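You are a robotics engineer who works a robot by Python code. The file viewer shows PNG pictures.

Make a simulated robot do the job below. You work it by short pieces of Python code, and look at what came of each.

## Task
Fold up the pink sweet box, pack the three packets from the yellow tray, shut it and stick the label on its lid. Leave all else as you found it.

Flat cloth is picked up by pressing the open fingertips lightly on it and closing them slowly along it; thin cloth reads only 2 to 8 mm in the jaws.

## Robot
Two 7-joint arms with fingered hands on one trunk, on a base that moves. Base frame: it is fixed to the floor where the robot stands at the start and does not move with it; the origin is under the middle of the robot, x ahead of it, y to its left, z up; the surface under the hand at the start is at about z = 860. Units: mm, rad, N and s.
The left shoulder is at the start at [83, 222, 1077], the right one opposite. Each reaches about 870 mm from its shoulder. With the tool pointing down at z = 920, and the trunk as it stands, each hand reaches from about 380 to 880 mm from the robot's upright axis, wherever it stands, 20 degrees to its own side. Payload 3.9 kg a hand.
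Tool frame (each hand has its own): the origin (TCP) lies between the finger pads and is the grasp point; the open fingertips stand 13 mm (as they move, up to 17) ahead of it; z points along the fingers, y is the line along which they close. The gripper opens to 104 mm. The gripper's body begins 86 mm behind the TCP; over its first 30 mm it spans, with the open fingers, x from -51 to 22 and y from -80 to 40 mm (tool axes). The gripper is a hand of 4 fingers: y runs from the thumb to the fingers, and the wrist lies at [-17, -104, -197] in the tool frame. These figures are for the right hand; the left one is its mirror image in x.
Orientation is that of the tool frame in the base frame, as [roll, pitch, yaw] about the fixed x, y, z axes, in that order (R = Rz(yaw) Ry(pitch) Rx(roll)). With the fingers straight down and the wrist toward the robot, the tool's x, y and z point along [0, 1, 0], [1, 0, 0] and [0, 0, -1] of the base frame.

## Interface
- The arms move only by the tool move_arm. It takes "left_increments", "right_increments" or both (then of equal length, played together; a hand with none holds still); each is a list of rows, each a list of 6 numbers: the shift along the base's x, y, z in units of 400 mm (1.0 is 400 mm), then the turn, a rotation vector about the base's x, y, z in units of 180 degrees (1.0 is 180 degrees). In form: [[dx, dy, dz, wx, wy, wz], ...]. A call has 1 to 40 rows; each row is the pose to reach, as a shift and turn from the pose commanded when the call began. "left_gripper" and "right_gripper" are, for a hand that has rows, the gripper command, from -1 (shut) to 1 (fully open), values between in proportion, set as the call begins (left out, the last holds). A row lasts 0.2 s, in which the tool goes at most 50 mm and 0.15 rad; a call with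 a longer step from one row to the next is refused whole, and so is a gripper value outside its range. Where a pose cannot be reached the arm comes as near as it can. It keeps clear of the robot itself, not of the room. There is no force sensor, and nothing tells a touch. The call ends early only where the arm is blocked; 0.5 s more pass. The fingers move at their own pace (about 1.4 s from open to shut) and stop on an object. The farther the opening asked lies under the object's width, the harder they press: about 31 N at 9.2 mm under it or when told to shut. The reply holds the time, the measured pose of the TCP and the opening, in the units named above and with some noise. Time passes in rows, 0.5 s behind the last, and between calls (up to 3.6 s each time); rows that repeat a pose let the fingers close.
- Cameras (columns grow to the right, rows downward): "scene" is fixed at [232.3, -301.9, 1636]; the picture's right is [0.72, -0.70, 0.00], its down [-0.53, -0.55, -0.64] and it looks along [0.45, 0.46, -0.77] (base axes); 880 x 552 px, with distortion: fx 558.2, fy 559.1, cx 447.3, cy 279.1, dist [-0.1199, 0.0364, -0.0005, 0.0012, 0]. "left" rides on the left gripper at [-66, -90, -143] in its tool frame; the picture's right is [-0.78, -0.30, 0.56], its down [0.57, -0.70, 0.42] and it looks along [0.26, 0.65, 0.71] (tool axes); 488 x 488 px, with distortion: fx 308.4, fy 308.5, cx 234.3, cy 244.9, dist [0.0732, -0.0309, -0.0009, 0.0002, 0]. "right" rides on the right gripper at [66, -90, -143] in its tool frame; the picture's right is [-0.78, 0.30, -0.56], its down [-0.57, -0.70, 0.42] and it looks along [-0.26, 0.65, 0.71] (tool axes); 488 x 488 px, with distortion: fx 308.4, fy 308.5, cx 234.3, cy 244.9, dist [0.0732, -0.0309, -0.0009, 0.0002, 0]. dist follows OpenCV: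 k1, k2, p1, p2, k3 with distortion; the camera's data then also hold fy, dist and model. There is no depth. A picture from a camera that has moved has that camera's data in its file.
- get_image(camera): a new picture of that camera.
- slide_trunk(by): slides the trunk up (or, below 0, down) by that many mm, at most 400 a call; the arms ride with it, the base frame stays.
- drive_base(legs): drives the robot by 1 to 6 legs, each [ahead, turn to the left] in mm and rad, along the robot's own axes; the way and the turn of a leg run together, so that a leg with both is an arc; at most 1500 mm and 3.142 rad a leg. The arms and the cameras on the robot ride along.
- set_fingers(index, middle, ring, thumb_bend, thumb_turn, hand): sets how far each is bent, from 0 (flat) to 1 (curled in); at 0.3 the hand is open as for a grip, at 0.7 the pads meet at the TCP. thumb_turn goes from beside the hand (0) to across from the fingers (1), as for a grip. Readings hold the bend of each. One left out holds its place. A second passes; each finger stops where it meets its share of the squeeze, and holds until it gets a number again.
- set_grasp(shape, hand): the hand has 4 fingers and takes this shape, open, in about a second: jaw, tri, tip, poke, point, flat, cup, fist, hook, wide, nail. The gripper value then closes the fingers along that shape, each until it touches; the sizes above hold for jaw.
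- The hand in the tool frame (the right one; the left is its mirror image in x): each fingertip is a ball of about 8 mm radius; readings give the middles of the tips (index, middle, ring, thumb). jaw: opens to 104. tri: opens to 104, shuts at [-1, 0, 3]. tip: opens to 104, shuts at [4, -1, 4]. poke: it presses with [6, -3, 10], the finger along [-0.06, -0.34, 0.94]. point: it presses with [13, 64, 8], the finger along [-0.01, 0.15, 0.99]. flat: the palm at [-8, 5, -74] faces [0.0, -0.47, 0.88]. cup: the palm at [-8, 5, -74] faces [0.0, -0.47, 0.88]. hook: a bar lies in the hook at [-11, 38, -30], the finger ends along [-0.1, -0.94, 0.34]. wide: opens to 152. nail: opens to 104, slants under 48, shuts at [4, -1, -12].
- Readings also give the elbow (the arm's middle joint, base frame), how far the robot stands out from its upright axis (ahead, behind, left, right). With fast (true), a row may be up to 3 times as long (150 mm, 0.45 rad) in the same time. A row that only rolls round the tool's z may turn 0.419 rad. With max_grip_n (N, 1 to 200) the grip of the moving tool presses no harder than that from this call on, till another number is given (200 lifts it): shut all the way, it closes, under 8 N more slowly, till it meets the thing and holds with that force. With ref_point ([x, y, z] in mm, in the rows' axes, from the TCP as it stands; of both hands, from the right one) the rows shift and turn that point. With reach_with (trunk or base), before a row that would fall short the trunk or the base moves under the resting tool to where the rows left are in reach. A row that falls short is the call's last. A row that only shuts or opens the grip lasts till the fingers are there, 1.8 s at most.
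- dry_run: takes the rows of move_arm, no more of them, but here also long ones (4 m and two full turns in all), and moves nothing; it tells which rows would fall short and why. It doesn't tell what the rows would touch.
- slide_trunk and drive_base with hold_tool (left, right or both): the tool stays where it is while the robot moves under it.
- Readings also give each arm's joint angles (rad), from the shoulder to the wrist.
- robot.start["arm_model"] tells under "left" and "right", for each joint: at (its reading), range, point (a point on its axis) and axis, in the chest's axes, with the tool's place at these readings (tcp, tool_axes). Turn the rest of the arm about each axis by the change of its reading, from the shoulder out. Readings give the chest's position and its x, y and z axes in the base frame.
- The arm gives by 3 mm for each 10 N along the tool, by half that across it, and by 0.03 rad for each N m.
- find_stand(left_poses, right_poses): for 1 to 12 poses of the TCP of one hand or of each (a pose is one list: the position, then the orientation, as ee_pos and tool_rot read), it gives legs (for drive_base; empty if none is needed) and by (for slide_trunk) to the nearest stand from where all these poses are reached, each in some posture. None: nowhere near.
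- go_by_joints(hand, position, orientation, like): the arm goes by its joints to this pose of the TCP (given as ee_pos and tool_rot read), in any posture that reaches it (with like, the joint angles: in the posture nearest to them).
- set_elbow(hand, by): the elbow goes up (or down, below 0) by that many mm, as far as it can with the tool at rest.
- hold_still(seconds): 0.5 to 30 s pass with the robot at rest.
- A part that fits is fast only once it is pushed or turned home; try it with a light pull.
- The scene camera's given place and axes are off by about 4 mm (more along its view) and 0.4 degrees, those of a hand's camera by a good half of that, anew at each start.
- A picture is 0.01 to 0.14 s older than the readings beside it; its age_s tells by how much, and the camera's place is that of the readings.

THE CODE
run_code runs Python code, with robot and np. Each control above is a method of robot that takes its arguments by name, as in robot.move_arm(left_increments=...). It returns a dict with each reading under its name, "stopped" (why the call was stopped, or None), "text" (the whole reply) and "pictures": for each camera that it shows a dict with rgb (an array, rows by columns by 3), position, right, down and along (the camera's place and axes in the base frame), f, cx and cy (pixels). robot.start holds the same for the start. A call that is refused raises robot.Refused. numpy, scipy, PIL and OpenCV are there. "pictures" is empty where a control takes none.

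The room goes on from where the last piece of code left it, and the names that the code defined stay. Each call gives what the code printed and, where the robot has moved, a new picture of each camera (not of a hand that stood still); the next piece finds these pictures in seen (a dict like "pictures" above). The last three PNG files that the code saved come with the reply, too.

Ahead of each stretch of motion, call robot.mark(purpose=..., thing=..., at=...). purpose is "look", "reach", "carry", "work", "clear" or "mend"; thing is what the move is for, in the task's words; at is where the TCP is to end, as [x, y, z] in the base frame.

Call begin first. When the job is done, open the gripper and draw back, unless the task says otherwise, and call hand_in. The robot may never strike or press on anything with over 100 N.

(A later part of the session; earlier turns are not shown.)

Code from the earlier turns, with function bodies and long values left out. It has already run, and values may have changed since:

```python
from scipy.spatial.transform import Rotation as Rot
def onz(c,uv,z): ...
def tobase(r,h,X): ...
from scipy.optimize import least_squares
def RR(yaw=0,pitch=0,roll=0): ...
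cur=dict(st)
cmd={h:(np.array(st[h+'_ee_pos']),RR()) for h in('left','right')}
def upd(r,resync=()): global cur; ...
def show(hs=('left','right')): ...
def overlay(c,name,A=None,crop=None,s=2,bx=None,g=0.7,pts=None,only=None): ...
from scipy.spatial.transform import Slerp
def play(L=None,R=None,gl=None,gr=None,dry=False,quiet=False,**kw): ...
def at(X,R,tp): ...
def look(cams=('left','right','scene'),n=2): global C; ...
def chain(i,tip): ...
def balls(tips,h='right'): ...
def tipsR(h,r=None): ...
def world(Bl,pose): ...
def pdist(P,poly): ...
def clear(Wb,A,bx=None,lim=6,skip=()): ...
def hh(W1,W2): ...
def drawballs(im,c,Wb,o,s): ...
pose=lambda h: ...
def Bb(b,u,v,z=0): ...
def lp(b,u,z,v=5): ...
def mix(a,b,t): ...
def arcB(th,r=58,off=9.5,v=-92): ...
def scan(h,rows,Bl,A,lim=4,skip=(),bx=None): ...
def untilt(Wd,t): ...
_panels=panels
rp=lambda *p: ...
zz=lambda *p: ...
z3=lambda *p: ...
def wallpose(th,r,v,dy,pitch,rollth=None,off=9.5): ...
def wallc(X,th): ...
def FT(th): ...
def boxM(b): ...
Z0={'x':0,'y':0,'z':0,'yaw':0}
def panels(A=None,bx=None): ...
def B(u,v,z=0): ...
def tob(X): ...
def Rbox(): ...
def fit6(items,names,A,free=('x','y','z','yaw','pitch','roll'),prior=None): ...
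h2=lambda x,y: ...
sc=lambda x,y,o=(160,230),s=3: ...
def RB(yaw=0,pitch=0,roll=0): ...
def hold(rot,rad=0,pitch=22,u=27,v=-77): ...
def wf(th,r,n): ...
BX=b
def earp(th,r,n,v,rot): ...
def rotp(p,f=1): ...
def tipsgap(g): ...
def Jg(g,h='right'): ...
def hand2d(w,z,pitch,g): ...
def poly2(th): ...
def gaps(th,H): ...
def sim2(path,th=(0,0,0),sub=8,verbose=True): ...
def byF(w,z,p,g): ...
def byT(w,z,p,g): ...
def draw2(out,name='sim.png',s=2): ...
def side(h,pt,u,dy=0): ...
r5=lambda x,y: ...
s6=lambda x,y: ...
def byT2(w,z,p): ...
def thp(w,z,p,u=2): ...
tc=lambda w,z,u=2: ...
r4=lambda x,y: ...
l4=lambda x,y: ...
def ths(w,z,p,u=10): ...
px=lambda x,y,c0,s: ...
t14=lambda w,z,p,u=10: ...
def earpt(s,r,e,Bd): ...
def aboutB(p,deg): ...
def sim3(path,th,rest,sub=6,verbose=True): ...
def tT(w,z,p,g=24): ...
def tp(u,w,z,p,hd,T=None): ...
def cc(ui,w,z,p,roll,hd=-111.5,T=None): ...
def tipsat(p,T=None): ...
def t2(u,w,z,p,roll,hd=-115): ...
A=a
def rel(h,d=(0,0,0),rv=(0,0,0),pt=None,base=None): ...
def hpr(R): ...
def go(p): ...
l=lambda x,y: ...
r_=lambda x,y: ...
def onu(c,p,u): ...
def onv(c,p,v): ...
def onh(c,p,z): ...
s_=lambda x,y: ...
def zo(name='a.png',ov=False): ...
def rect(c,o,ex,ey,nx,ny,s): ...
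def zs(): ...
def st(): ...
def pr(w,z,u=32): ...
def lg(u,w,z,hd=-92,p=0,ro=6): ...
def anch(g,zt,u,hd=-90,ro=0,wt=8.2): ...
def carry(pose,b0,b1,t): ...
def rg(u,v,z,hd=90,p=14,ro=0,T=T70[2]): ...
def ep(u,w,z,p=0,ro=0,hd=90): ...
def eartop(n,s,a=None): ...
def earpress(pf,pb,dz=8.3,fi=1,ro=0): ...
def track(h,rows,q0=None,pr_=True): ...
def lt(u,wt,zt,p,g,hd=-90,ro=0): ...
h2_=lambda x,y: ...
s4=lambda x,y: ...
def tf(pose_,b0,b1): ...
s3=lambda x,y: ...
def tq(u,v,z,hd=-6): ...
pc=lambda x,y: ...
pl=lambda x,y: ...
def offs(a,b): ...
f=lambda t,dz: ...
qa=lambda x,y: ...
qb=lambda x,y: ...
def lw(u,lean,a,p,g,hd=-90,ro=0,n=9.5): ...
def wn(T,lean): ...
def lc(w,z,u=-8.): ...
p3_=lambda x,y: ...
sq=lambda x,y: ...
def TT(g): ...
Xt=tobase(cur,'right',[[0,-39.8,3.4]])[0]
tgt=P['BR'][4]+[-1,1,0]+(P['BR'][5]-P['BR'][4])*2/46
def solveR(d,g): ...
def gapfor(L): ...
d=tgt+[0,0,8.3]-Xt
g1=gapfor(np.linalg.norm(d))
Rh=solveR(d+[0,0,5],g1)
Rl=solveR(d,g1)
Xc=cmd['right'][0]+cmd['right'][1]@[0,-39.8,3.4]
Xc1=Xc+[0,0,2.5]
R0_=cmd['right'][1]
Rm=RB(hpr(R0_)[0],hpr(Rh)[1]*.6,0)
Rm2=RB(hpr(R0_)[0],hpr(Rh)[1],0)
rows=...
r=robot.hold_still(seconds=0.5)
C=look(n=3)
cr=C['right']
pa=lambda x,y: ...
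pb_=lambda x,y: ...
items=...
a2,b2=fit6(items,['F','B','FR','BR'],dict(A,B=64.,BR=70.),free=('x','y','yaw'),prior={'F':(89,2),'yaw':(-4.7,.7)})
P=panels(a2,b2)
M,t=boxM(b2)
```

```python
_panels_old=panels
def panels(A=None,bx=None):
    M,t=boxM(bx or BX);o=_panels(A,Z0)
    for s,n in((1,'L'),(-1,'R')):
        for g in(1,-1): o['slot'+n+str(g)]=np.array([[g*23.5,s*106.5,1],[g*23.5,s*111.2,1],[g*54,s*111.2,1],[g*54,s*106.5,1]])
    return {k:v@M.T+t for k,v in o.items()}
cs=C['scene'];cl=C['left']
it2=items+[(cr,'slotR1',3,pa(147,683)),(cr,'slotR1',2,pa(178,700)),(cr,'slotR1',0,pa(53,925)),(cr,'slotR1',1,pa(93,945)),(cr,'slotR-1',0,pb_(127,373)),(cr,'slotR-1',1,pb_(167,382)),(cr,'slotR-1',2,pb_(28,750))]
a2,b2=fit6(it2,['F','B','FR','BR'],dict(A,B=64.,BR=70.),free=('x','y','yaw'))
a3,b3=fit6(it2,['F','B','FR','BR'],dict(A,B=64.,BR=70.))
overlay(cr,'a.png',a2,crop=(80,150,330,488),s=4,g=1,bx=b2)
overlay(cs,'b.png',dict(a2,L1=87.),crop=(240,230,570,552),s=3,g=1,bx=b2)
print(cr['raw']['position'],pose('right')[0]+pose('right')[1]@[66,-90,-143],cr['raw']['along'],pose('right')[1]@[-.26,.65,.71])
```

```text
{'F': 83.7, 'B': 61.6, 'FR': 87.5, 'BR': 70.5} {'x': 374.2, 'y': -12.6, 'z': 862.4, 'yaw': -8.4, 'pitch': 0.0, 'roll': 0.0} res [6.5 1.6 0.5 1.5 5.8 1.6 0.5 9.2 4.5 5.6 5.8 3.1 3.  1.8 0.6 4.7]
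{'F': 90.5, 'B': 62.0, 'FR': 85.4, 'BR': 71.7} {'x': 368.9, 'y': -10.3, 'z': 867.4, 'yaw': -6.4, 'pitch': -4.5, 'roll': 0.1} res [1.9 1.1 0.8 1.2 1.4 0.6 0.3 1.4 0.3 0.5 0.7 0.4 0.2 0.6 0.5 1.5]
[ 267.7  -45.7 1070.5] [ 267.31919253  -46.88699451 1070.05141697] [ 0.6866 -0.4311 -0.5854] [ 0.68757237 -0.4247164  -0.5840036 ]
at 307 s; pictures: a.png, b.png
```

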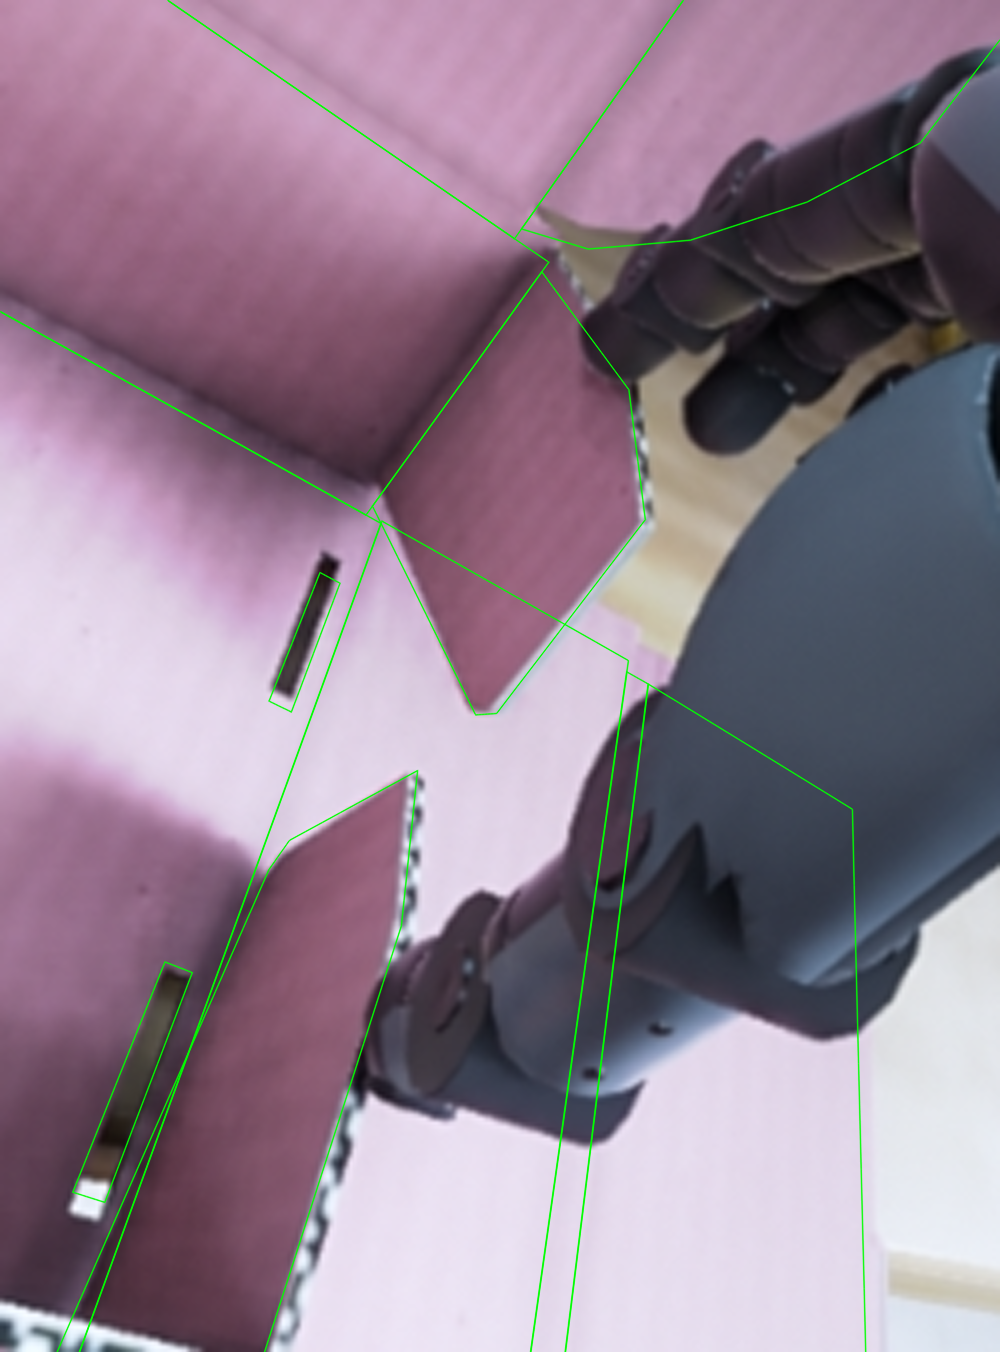

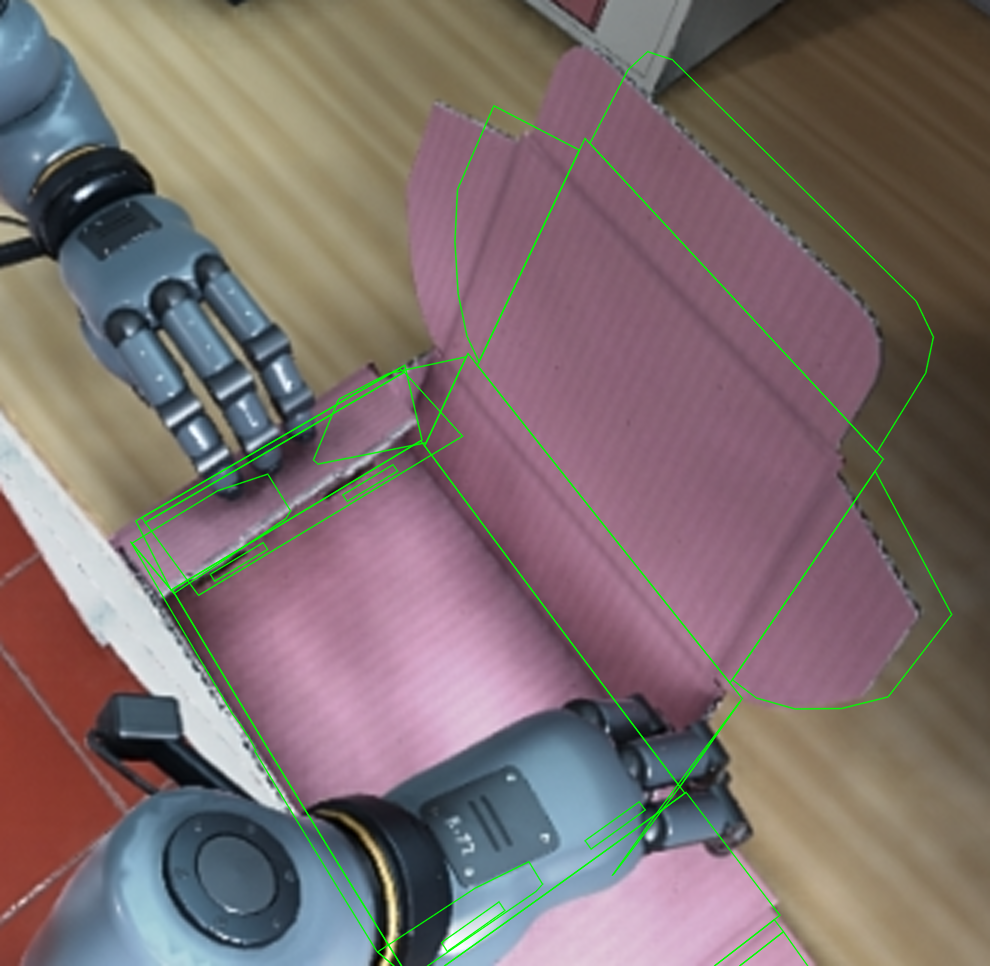

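```python
p0,R0_=cmd['right']
play(R=[(p0+Rbox()@[3,0,0],R0_),(p0+Rbox()@[6.5,0,-.5],R0_)]);st()
C=look(n=3);cr=C['right']
overlay(cr,'a.png',None,crop=(140,190,300,350),s=7,g=1,pts=tobase(cur,'right',cur['right_fingertips']))
overlay(cr,'b.png',None,crop=(90,330,250,488),s=6,g=1,pts=tobase(cur,'right',cur['right_fingertips']))
```

```text
t 307.4 stopped None chest [-177.5, -0.1, 1222.8]
right [371.8, -135.9, 943.9] err [0.6 1.1 2.5] [ 0.001  0.006 -0.004] gap 87.5 jaw q [0.7, 1.0, -1.11, 2.2, 0.22, -1.48, 1.58]
    tips [[12.3, 51.1, 3.5], [-10.8, 51.1, 4.3], [-33.6, 51.1, -0.5], [-0.8, -53.9, 2.7]] bend [0.37, 0.37, 0.37, 0.36, 0.99]
    base [[424.2, -135.4, 949.5], [419.1, -157.9, 948.7], [413.1, -180.0, 953.5], [320.4, -124.8, 931.7]]
L [[-19.5, -25.6, 103.9], [1.4, -26.0, 104.0], [22.5, -22.0, 104.9], [-8.8, 11.2, 54.3]] 
R [[67.5, -236.7, 87.1], [64.3, -259.6, 86.3], [60.3, -282.0, 91.1], [-36.8, -235.0, 69.3]]
at 307 s; pictures: scene, right, a.png, b.png
```

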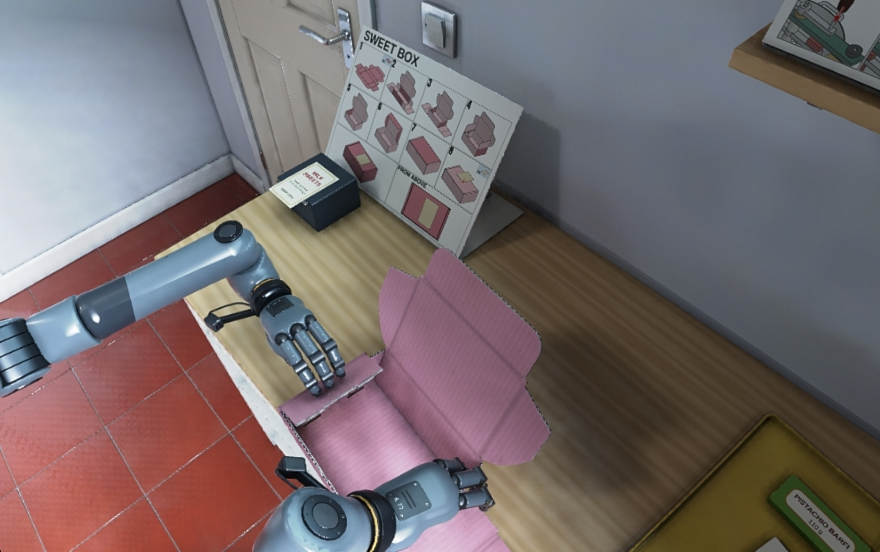

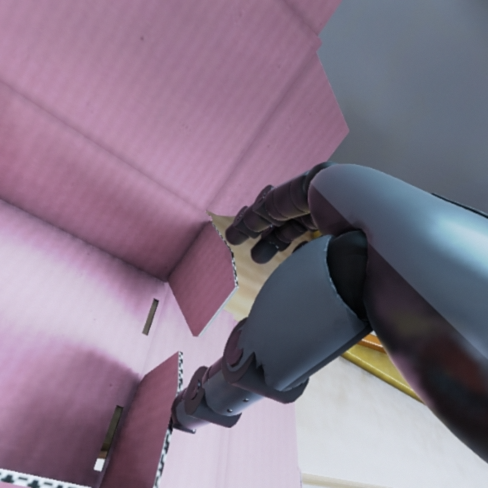

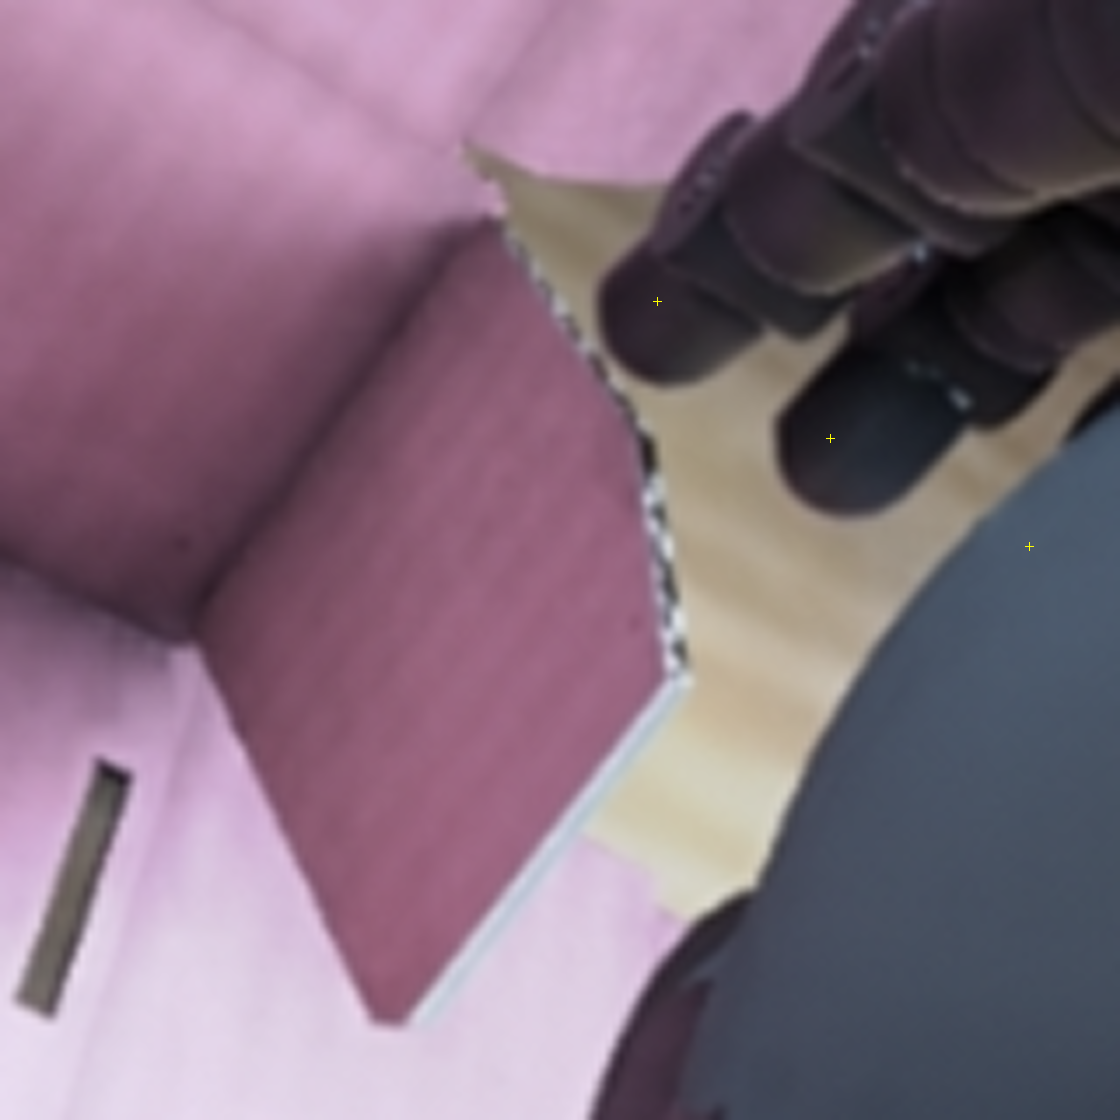

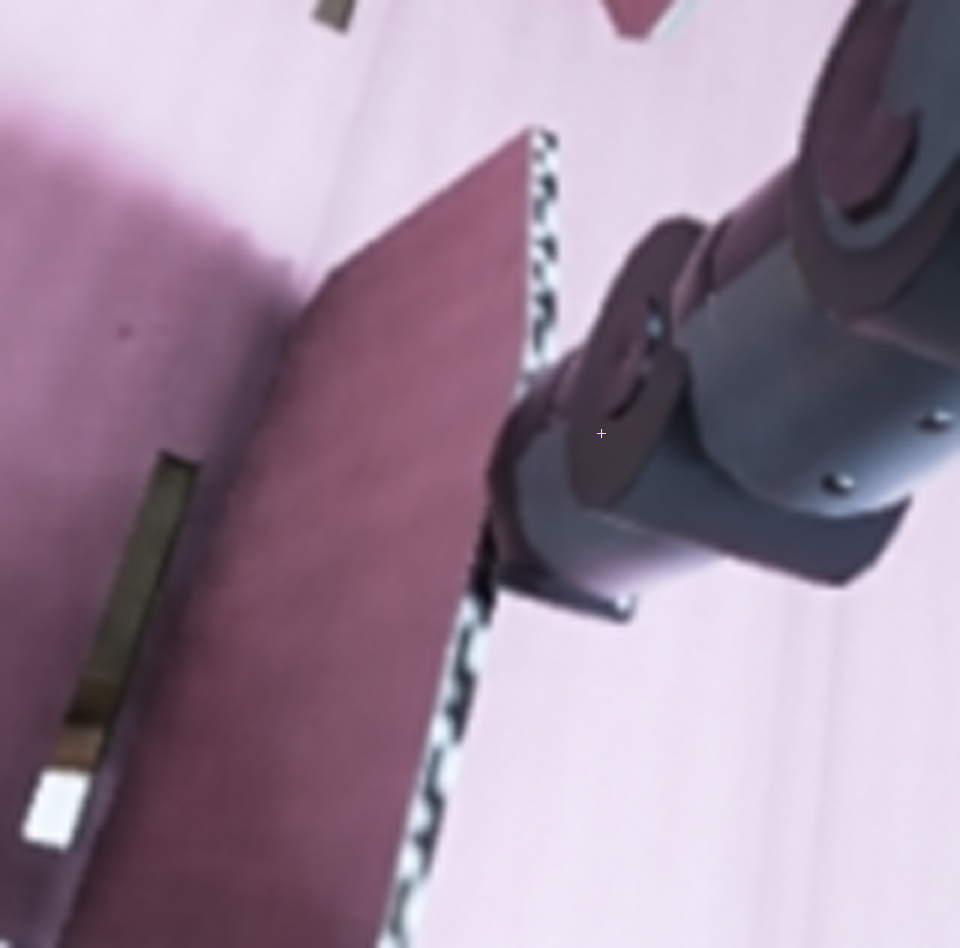

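```python
pb_=lambda x,y:px(x,y,(90,330),6)
items=[(cr,'BR',5,pa(497,215)),(cr,'BR',4,pa(640,425)),(cr,'BR',3,pa(678,683)),(cr,'BR',2,pa(415,1023)),(cr,'BR',1,pa(378,1020)),(cr,'BR',0,pa(198,642)),(cr,'FR',3,pb_(543,130)),(cr,'FR',4,pb_(537,352)),(cr,'R1',2,pa(655,878)),(cr,'FR',2,pb_(335,275)),
(cr,'slotR1',3,pa(98,757)),(cr,'slotR1',2,pa(135,775)),(cr,'slotR1',0,pa(13,1000)),(cr,'slotR1',1,pa(53,1020)),(cr,'slotR-1',0,pb_(160,452)),(cr,'slotR-1',1,pb_(200,462)),(cr,'slotR-1',2,pb_(68,850)),(cr,'slotR-1',3,pb_(22,838))]
a3,b3=fit6(items,['F','B','FR','BR'],dict(A,B=63.,BR=72.))
a2,b2=fit6(items,['F','B','FR','BR'],dict(A,B=63.,BR=72.),free=('x','y','yaw'))
P=panels(a2,b2);M,t=boxM(b2);print(((P['BR']-t)@M).round(1),((P['FR']-t)@M).round(1))
print(((tobase(cur,'right',cur['right_fingertips'])+[1,-1,0]-t)@M).round(1))
print((onz(cr,pa(668,312),949.5)-t)@M)
print([((onz(cr,pb_(*p),926.5)-t)@M).round(1) for p in((400,930),(440,770),(475,610))])
```

```text
{'F': 90.7, 'B': 62.0, 'FR': 85.6, 'BR': 72.1} {'x': 366.5, 'y': -9.2, 'z': 864.8, 'yaw': -5.8, 'pitch': -0.6, 'roll': 0.4} res [2.  1.4 1.4 0.7 1.2 2.  0.6 0.3 1.5 0.4 0.3 0.3 0.8 0.4 0.5 0.7 1.1 0.8]
{'F': 89.9, 'B': 61.8, 'FR': 85.5, 'BR': 71.6} {'x': 367.5, 'y': -9.8, 'z': 862.4, 'yaw': -6.1, 'pitch': 0.0, 'roll': 0.0} res [1.8 0.9 1.7 0.4 1.1 1.3 0.6 0.5 2.4 0.9 1.3 1.3 1.4 1.  0.5 0.5 1.9 1.7]
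[[  74.9 -111.6    2.2]
 [  19.7 -132.5   31.8]
 [  18.3 -133.7   37.1]
 [  38.8 -133.7   75.5]
 [  65.  -126.1   76.1]
 [ 104.9 -111.6   58.2]] [[ -73.7 -111.6    2.5]
 [  -7.9 -116.8    2.7]
 [  -3.9 -117.1    6.7]
 [  -4.  -117.1   50.2]
 [ -28.  -115.2   63.1]
 [ -73.9 -111.6   66. ]]
[[  70.8 -119.7   87.1]
 [  68.1 -142.7   86.3]
 [  64.5 -165.2   91.1]
 [ -33.5 -120.2   69.3]]
[[  69.26296942 -120.33110054   87.1       ]]
[array([[ -65. , -114.3,   64.1]]), array([[ -56.3, -114.6,   64.1]]), array([[ -46.8, -114.6,   64.1]])]
at 307 s; pictures: none, as the robot has not moved
```

```python
BX.update(x=366.8,y=-9.0,yaw=-5.8);A.update(F=90.,B=62.,FR=85.,BR=71.6)
Ti=np.array([12.,51.1,3.6]);Tt=np.array([0,-52.5,2.7])
p0,R0_=cmd['right'];h0,pt0,_=hpr(R0_);Xi=p0+R0_@Ti;Xt=p0+R0_@Tt
Ai=tobase(cur,'right',[Ti])[0];print(h0,pt0,tob(Xi),tob(Ai),tob(Xt))
# actual index (camera frame of the fit) is (69.8,-120.2,87.1); wanted contact centre (69.3,-124.9,83.2)
Mb=Rbox();off=Xi-Ai;off[2]=0
def ip(u,v,z,hd,p): return at(Ai+off+Mb@np.array([u-69.8,v+120.2,z-87.1]),RB(hd,p,0),Ti)
def arc(Bd,s=43.5,r=63.2,e=71.6,n0=3.7):
    b_=np.radians(Bd);se=s*np.sin(np.radians(e));t_=np.radians(90-Bd-n0)
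    return 73.7+r*np.cos(b_)-se*np.sin(b_)+8.3*np.sin(t_),r*np.sin(b_)+se*np.cos(b_)+8.3*np.cos(t_)
print([np.round(arc(x),1) for x in(62,68,74,80,85,90)])
rows=[ip(69.8,-124.9,86.5,h0-2.6,pt0-.5),ip(69.8,-125.2,83,h0-2.8,pt0-2.8),ip(69.8,-125.2,80,h0-2.8,pt0-7)]
for Bd,p_ in((67,-1),(73,-3.5),(79,-5),(84.5,-6)):
    u,z=arc(Bd);rows.append(ip(u-1,-125+(Bd-62)*.12,z-4,h0-1.5+(Bd-62)*.12,p_))
for p in rows: print(tob(p[0]+p[1]@Ti),tob(p[0]+p[1]@Tt))
```

```text
-7.027836408198624 10.577971720003054 [[  69.3 -121.2   84.8]] [[  69.8 -120.3   87. ]] [[ -33.4 -120.7   66.7]]
[array([70.3, 82.7]), array([61.7, 81.9]), array([53.2, 80.2]), array([44.9, 77.7]), array([38.3, 74.9]), array([31.9, 71.5])]
[[  69.3 -125.9   86.4]] [[ -33.4 -120.7   69.2]]
[[  69.3 -126.2   82.9]] [[ -34.  -120.5   69.8]]
[[  69.3 -126.2   79.9]] [[ -34.7 -120.4   74.4]]
[[  61.6 -125.4   78.1]] [[ -42.6 -123.    80.8]]
[[  53.1 -124.7   76.5]] [[ -50.9 -123.7   83.7]]
[[  44.8 -124.    74.1]] [[ -59.  -124.3   84. ]]
[[  37.4 -123.3   71.1]] [[ -66.2 -124.8   82.8]]
at 307 s; pictures: none, as the robot has not moved
```

```python
robot.mark(purpose='mend',thing='pull the back wall upright again by its right ear',at=[float(v) for v in rows[-1][0]])
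play(R=rows);show(['left']);st()
C=look(n=3);cr=C['right'];A.update(B=84.,F=78.,FR=64.,BR=76.)
overlay(cr,'a.png',None,crop=(90,170,310,488),s=4,g=1,pts=tobase(cur,'right',cur['right_fingertips']))
overlay(C['scene'],'b.png',A,crop=(230,230,530,552),s=3,g=1)
```

```text
t 309.3 stopped None chest [-177.9, -0.1, 1220.1]
right [339.5, -138.1, 943.8] err [-0.3 -1.   1.4] [-0.002 -0.007  0.   ] gap 85.9 jaw q [0.72, 1.03, -0.99, 2.24, 0.6, -1.54, 1.47]
    tips [[12.3, 51.1, 3.5], [-11.5, 52.0, 4.5], [-33.6, 51.1, -0.5], [0.0, -52.0, 2.4]] bend [0.37, 0.36, 0.37, 0.37, 0.98]
    base [[391.5, -136.2, 935.3], [387.4, -159.7, 934.3], [382.6, -181.3, 939.4], [288.6, -127.6, 946.5]]
t 309.3 stopped None chest [-177.9, -0.1, 1220.1]
left [366.3, 102.4, 944.0] err [-0.3 -0.5  0.8] [ 0.007  0.014 -0.004] gap 44.1 jaw q [0.5, 0.64, -0.31, 1.3, 2.32, -1.43, -1.48]
    tips [[-10.3, 30.5, 3.5], [10.6, 31.1, 3.7], [31.8, 29.8, -0.1], [-0.1, -30.9, 2.9]] bend [0.53, 0.53, 0.53, 0.53, 1.0]
    base [[354.7, 82.3, 966.6], [375.5, 80.2, 966.7], [397.0, 82.4, 967.6], [367.1, 118.4, 917.4]]
L [[-21.2, -25.7, 104.2], [-0.3, -25.8, 104.3], [20.8, -21.4, 105.2], [-12.6, 11.3, 55.0]] 
R [[37.4, -239.5, 72.9], [35.8, -263.3, 71.9], [33.1, -285.2, 77.0], [-65.8, -241.3, 84.1]]
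at 309 s; pictures: scene, right, a.png, b.png
```

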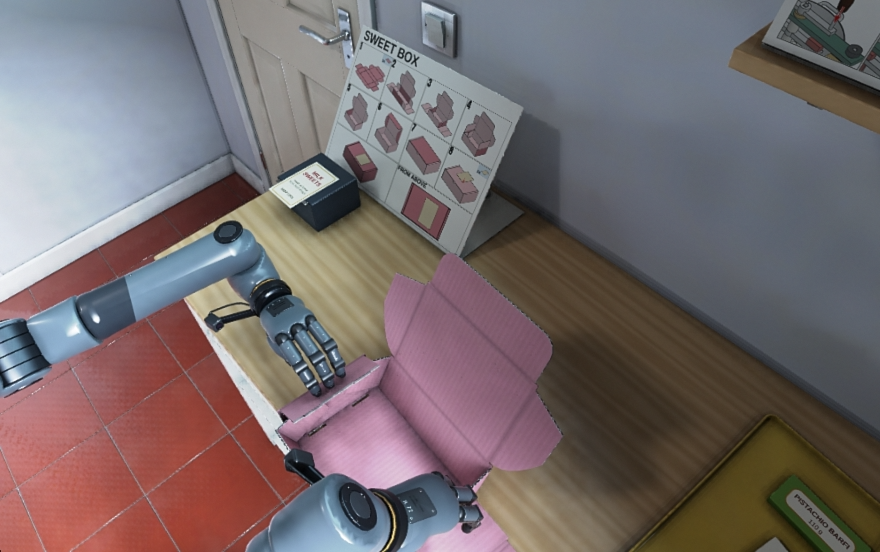

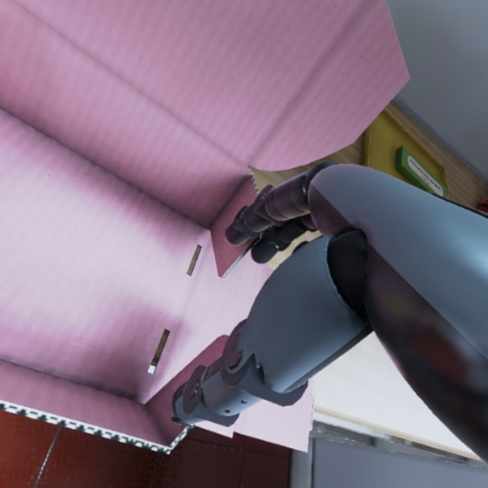

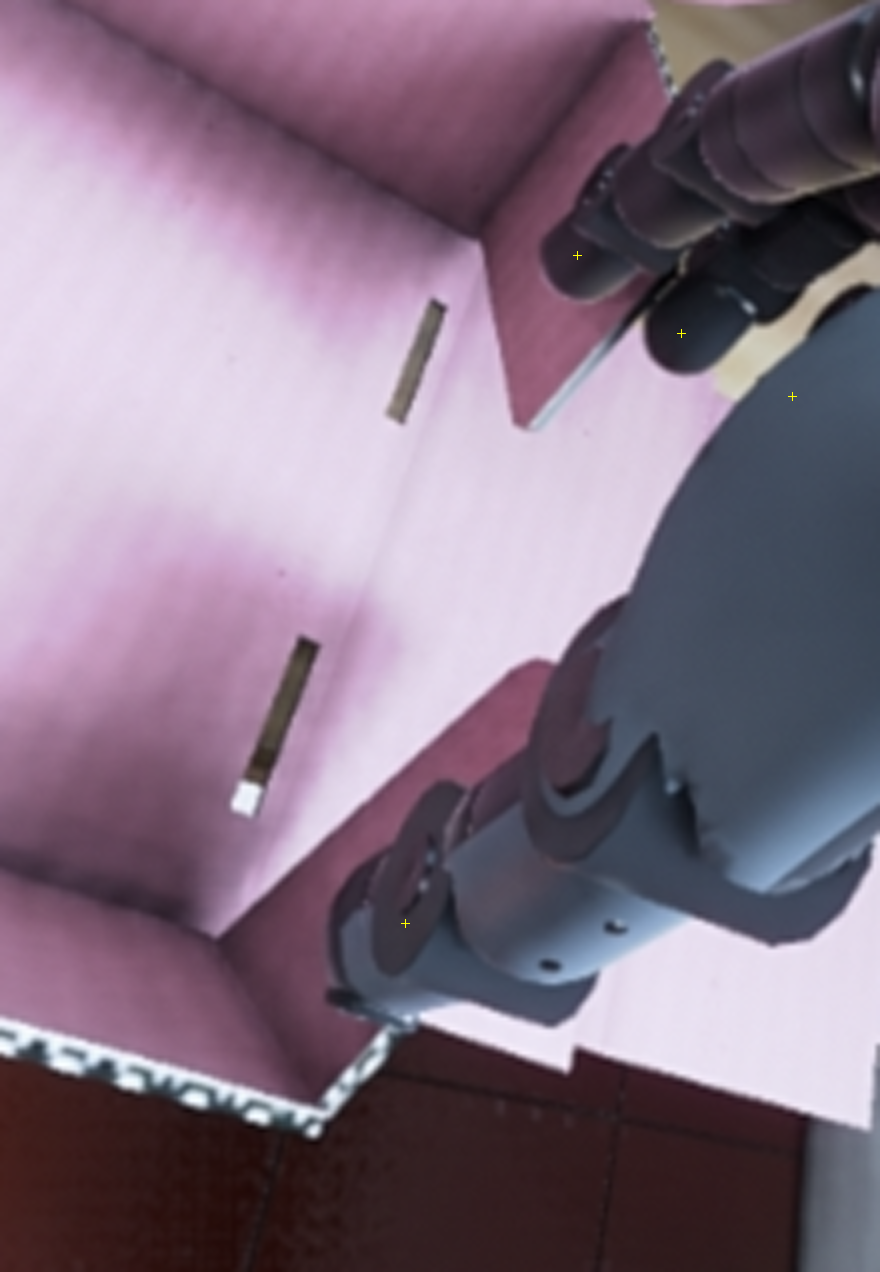

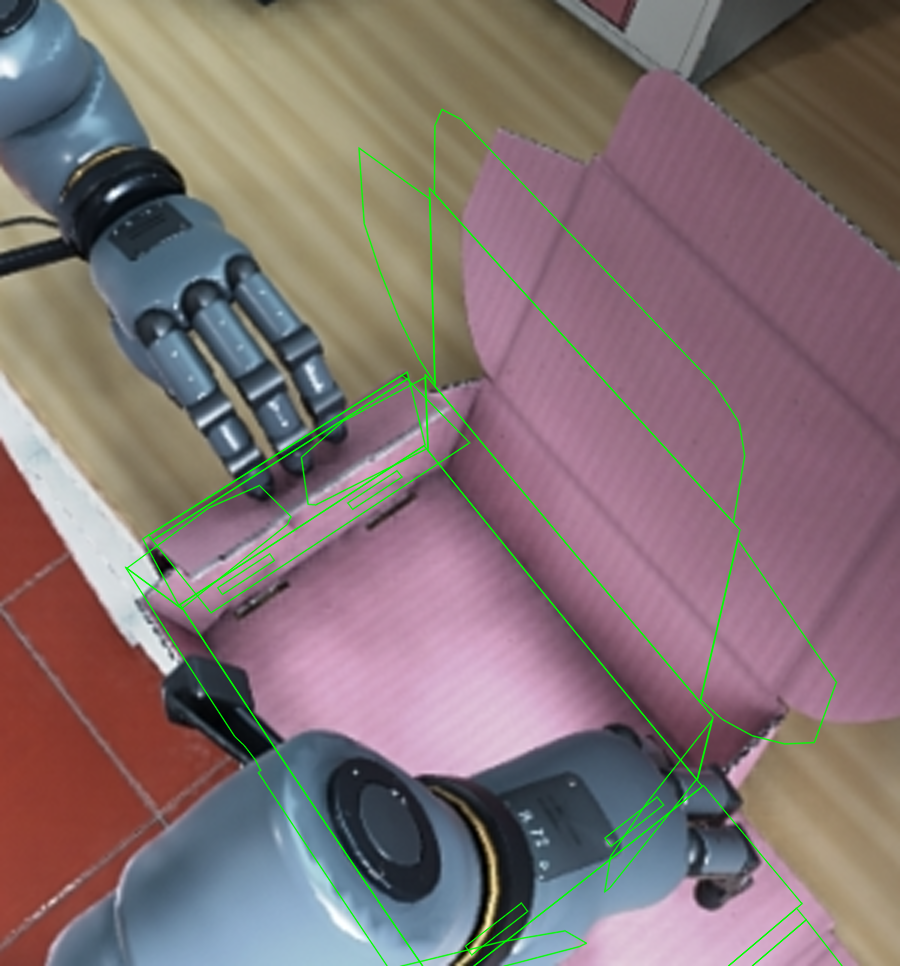

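```python
pc=lambda x,y:px(x,y,(90,170),4);s3b=lambda x,y:px(x,y,(230,230),3);cs=C['scene']
items=[(cr,'BR',5,pc(648,20)),(cr,'BR',2,pc(533,430)),(cr,'BR',0,pc(482,240)),(cr,'FR',5,pc(327,1115)),(cr,'FR',0,pc(218,940)),(cr,'FR',1,pc(522,662)),(cr,'R1',1,pc(568,1073)),
(cr,'slotR1',3,pc(432,297)),(cr,'slotR1',1,pc(403,423)),(cr,'slotR-1',0,pc(300,635)),(cr,'slotR-1',2,pc(254,818)),(cs,'DL',5,s3b(498,130))]
a2,b2=fit6(items,['F','B','FR','BR','lid'],dict(A,B=61.,BR=72.,F=73.),free=('x','y','yaw'),prior={'lid':(0,2)})
BX.update(b2);A.update(a2)
P=panels(A);print(tob(P['FR'][4]),tob(P['BR'][4]),np.linalg.norm(P['FR'][4]-P['BR'][4]))
T4=np.array([[12,59.3,3.],[0,-60,1.]])
def land(pf,pb,T=T4):
    d=pb-pf;Rr=RR(*least_squares(lambda x:RR(x[0],x[1],0)@(T[0]-T[1])/np.linalg.norm(T[0]-T[1])-d/np.linalg.norm(d),[0,0]).x,0)
    return at((pf+pb)/2,Rr,T.mean(0))
Ph=land(P['FR'][4]+[-1,1,8.3+11],P['BR'][4]+[-1,1,8.3+11]);print(tob(Ph[0]),hpr(Ph[1]))
p0,R0_=cmd['right']
rows=[(p0+[0,0,10],R0_),(p0+[1,0,22],R0_)]+[(p0+(Ph[0]-p0)*t+[0,0,dz],Slerp([0,1],Rot.from_matrix([R0_,Ph[1]]))(t).as_matrix()) for t,dz in((.35,19),(.7,10),(1,1),(1,0))]
for p in rows: print(tob(p[0]+p[1]@T4[0]),tob(p[0]+p[1]@T4[1]))
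```

```text
{'F': 75.3, 'B': 60.7, 'FR': 62.0, 'BR': 81.1, 'lid': 2.5} {'x': 367.5, 'y': -27.9, 'z': 862.4, 'yaw': -4.6, 'pitch': 0.0, 'roll': 0.0} res [0.7 0.6 0.7 1.4 0.8 2.6 3.3 1.3 1.8 0.9 2.4 0.9]
[[ -50.3 -133.1   71.2]] [[  64.9 -118.7   77.2]] 116.26368912234007
[[   6.6 -131.    95.5]] (np.float64(1.4122338001962393), np.float64(3.9096638335283616), np.float64(0.0))
[[  40.7 -106.4   80.8]] [[ -78.3 -103.7   95.3]]
[[  41.7 -106.3   92.8]] [[ -77.3 -103.6  107.3]]
[[  49.8 -110.3   98.9]] [[ -69.8 -113.8  106.1]]
[[  58.5 -114.2   98.9]] [[ -61.1 -123.8   98.9]]
[[  65.6 -117.5   97.6]] [[ -53.2 -132.5   91.4]]
[[  65.6 -117.5   96.6]] [[ -53.2 -132.5   90.4]]
at 309 s; pictures: none, as the robot has not moved
```

```python
robot.mark(purpose='mend',thing='both right ears of the sweet box',at=[float(v) for v in Ph[0]])
play(R=rows+[rows[-1]],gr=104);show(['left']);st()
C=look(n=3);cr=C['right']
overlay(cr,'a.png',None,crop=(140,190,300,350),s=7,g=1,pts=tobase(cur,'right',cur['right_fingertips']))
overlay(cr,'b.png',None,crop=(90,330,270,488),s=6,g=1,pts=tobase(cur,'right',cur['right_fingertips']))
overlay(C['scene'],'c.png',dict(A,L1=72.,L2=60.,L3=2.),crop=(250,320,430,480),s=6,g=1,only=['L1','L2','L3','F','B','FL','BL'])
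```

```text
t 311.0 stopped None chest [-177.6, 0.1, 1220.1]
right [365.7, -158.8, 959.4] err [2.1 0.1 1.5] [-0.002 -0.001 -0.006] gap 97.0 jaw q [0.66, 1.14, -0.96, 2.26, 0.46, -1.33, 1.35]
    tips [[11.7, 59.5, 2.1], [-10.8, 58.5, 4.3], [-35.7, 59.9, -0.4], [0.0, -60.1, 0.5]] bend [0.3, 0.3, 0.3, 0.35, 0.98]
    base [[425.8, -150.7, 961.4], [423.6, -173.1, 959.2], [423.1, -198.1, 964.0], [305.9, -155.2, 954.7]]
t 311.0 stopped None chest [-177.6, 0.1, 1220.1]
left [366.6, 102.5, 943.8] err [-0.  -0.4  0.6] [ 0.007  0.015 -0.006] gap 44.5 jaw q [0.5, 0.64, -0.31, 1.3, 2.32, -1.43, -1.48]
    tips [[-10.3, 30.5, 3.5], [10.6, 31.1, 3.7], [31.8, 29.8, -0.1], [-0.1, -30.9, 2.9]] bend [0.53, 0.53, 0.53, 0.53, 1.0]
    base [[355.0, 82.5, 966.4], [375.8, 80.3, 966.5], [397.3, 82.4, 967.4], [367.4, 118.5, 917.2]]
L [[-21.2, -6.4, 104.0], [-0.3, -6.9, 104.1], [21.0, -3.1, 105.0], [-11.7, 30.5, 54.8]] 
R [[67.9, -233.3, 99.0], [67.5, -255.8, 96.8], [69.0, -280.6, 101.6], [-51.3, -247.2, 92.3]]
at 312 s; pictures: scene, right, a.png, b.png, c.png
```

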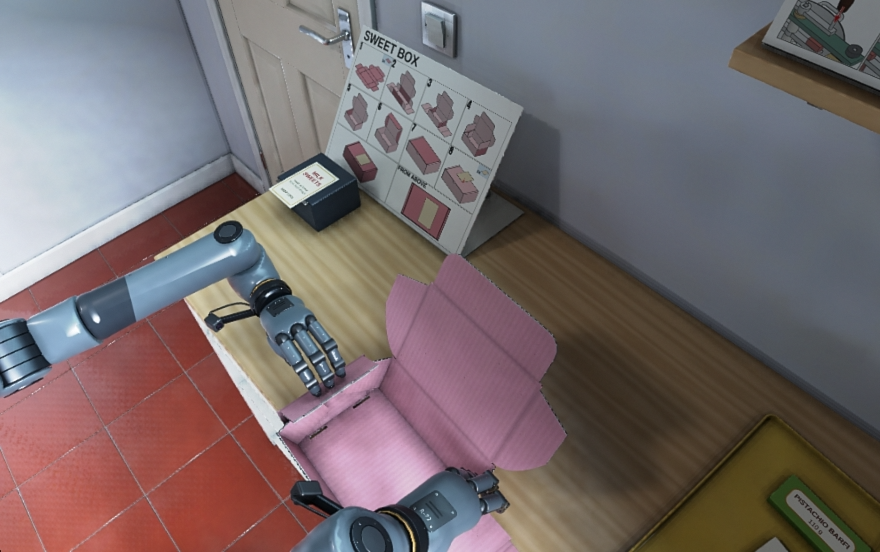

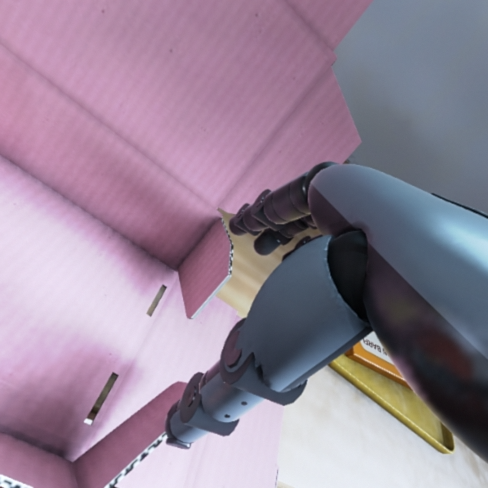

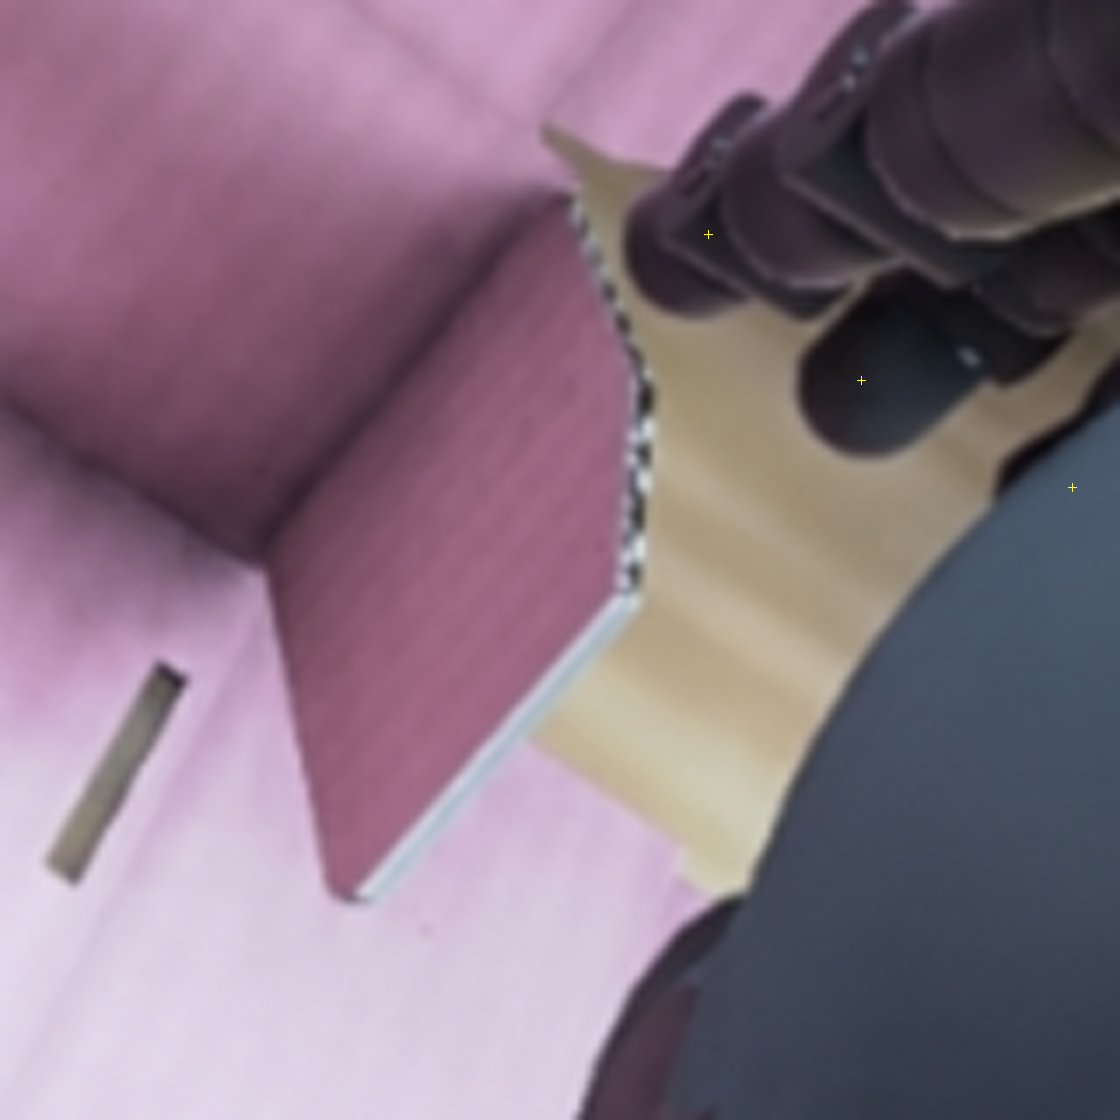

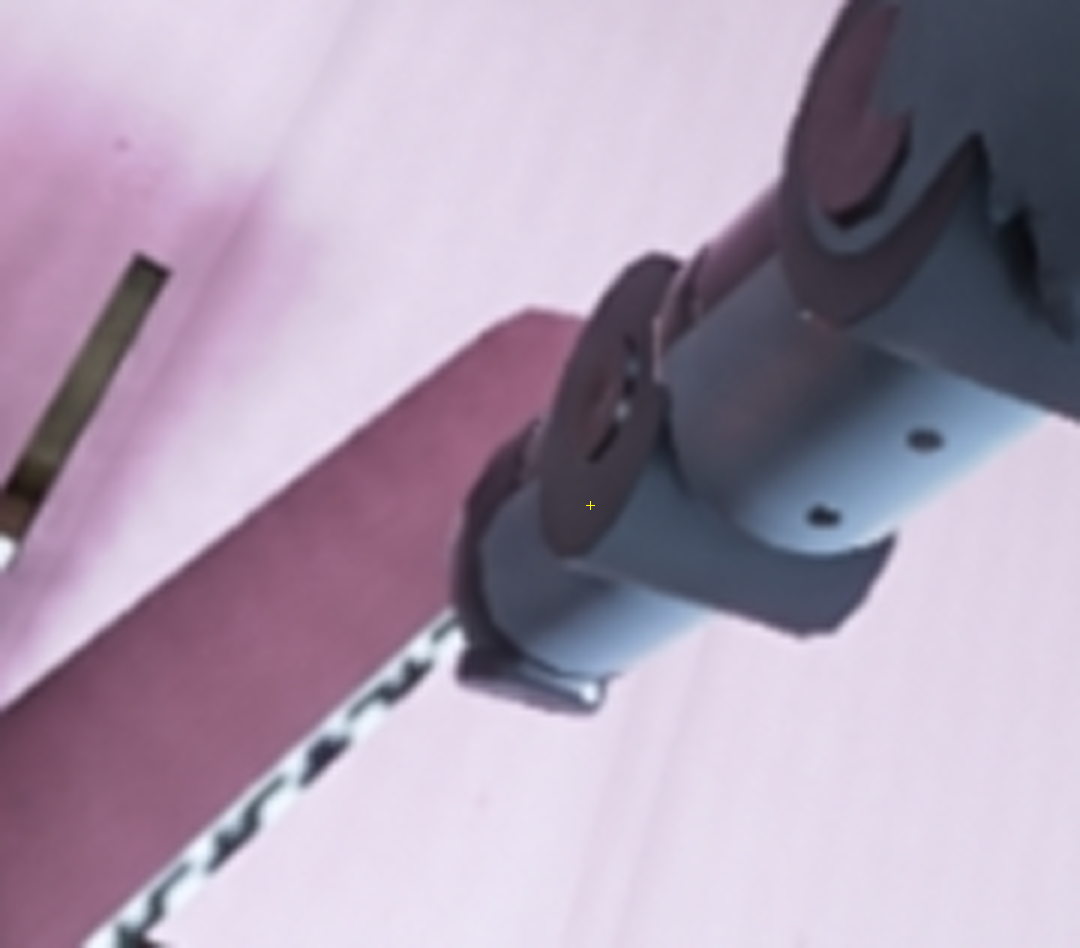

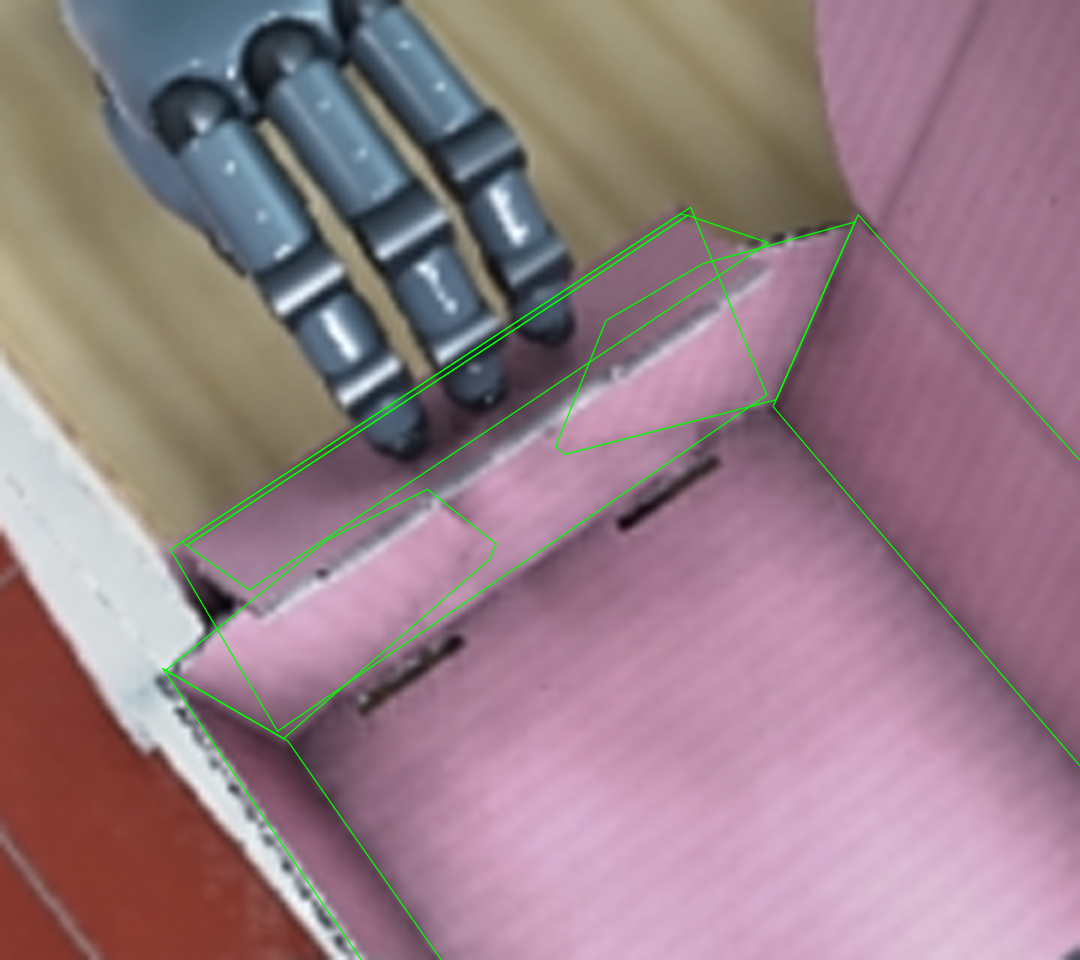

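```python
pa=lambda x,y:px(x,y,(140,190),7);pb_=lambda x,y:px(x,y,(90,330),6)
items=[(cr,'BR',5,pa(567,198)),(cr,'BR',4,pa(645,385)),(cr,'BR',3,pa(630,598)),(cr,'BR',2,pa(368,900)),(cr,'BR',1,pa(335,890)),(cr,'BR',0,pa(268,570)),(cr,'R1',2,pa(685,852)),(cr,'FR',1,pb_(500,325)),(cr,'FR',2,pb_(535,310)),(cr,'FR',0,(73.5,461.5)),
(cr,'slotR1',3,pa(160,660)),(cr,'slotR1',2,pa(190,681)),(cr,'slotR1',0,pa(43,863)),(cr,'slotR1',1,pa(74,888)),(cr,'slotR-1',0,pb_(138,252)),(cr,'slotR-1',1,pb_(173,272))]
a2,b2=fit6(items,['F','B','FR','BR'],dict(A,B=60.,BR=76.),free=('x','y','yaw'))
P=panels(a2,b2);M,t=boxM(b2);print(((P['BR']-t)@M).round(1)[3:],((P['FR']-t)@M).round(1)[3:])
print(((tobase(cur,'right',cur['right_fingertips'])-t)@M).round(1))
print((onz(cr,pa(690,247),960.3)-t)@M,(onz(cr,pa(866,388),959.2)-t)@M)
print([((onz(cr,pb_(*p),862.4+z)-t)@M).round(1) for p,z in(((115,940),66),((290,783),68),((455,628),70))])
overlay(cr,'a.png',a2,crop=(40,190,300,488),s=4,g=1,bx=b2,only=['FR','BR','F'])
```

```text
{'F': 74.4, 'B': 59.4, 'FR': 60.9, 'BR': 74.7} {'x': 367.1, 'y': -31.2, 'z': 862.4, 'yaw': -4.0, 'pitch': 0.0, 'roll': 0.0} res [1.1 0.4 0.4 0.4 1.5 1.6 1.  0.7 0.5 1.  0.5 0.5 0.7 0.7 1.2 1.5]
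[[  41.1 -130.    77.4]
 [  67.6 -123.7   76.8]
 [ 107.3 -111.6   56.8]] [[ -28.2 -145.6   64.6]
 [ -51.9 -133.9   71.5]
 [ -91.4 -111.6   63.6]]
[[  66.9 -115.2   99. ]
 [  66.3 -137.7   96.8]
 [  67.6 -162.6  101.6]
 [ -52.4 -128.    92.3]]
[[  64.9961802  -114.39656242   97.9       ]] [[  65.68576675 -138.5076673    96.8       ]]
[array([[ -82.3, -116.6,   66. ]]), array([[ -70.8, -123.4,   68. ]]), array([[ -58. , -130.6,   70. ]])]
at 312 s; pictures: a.png
```

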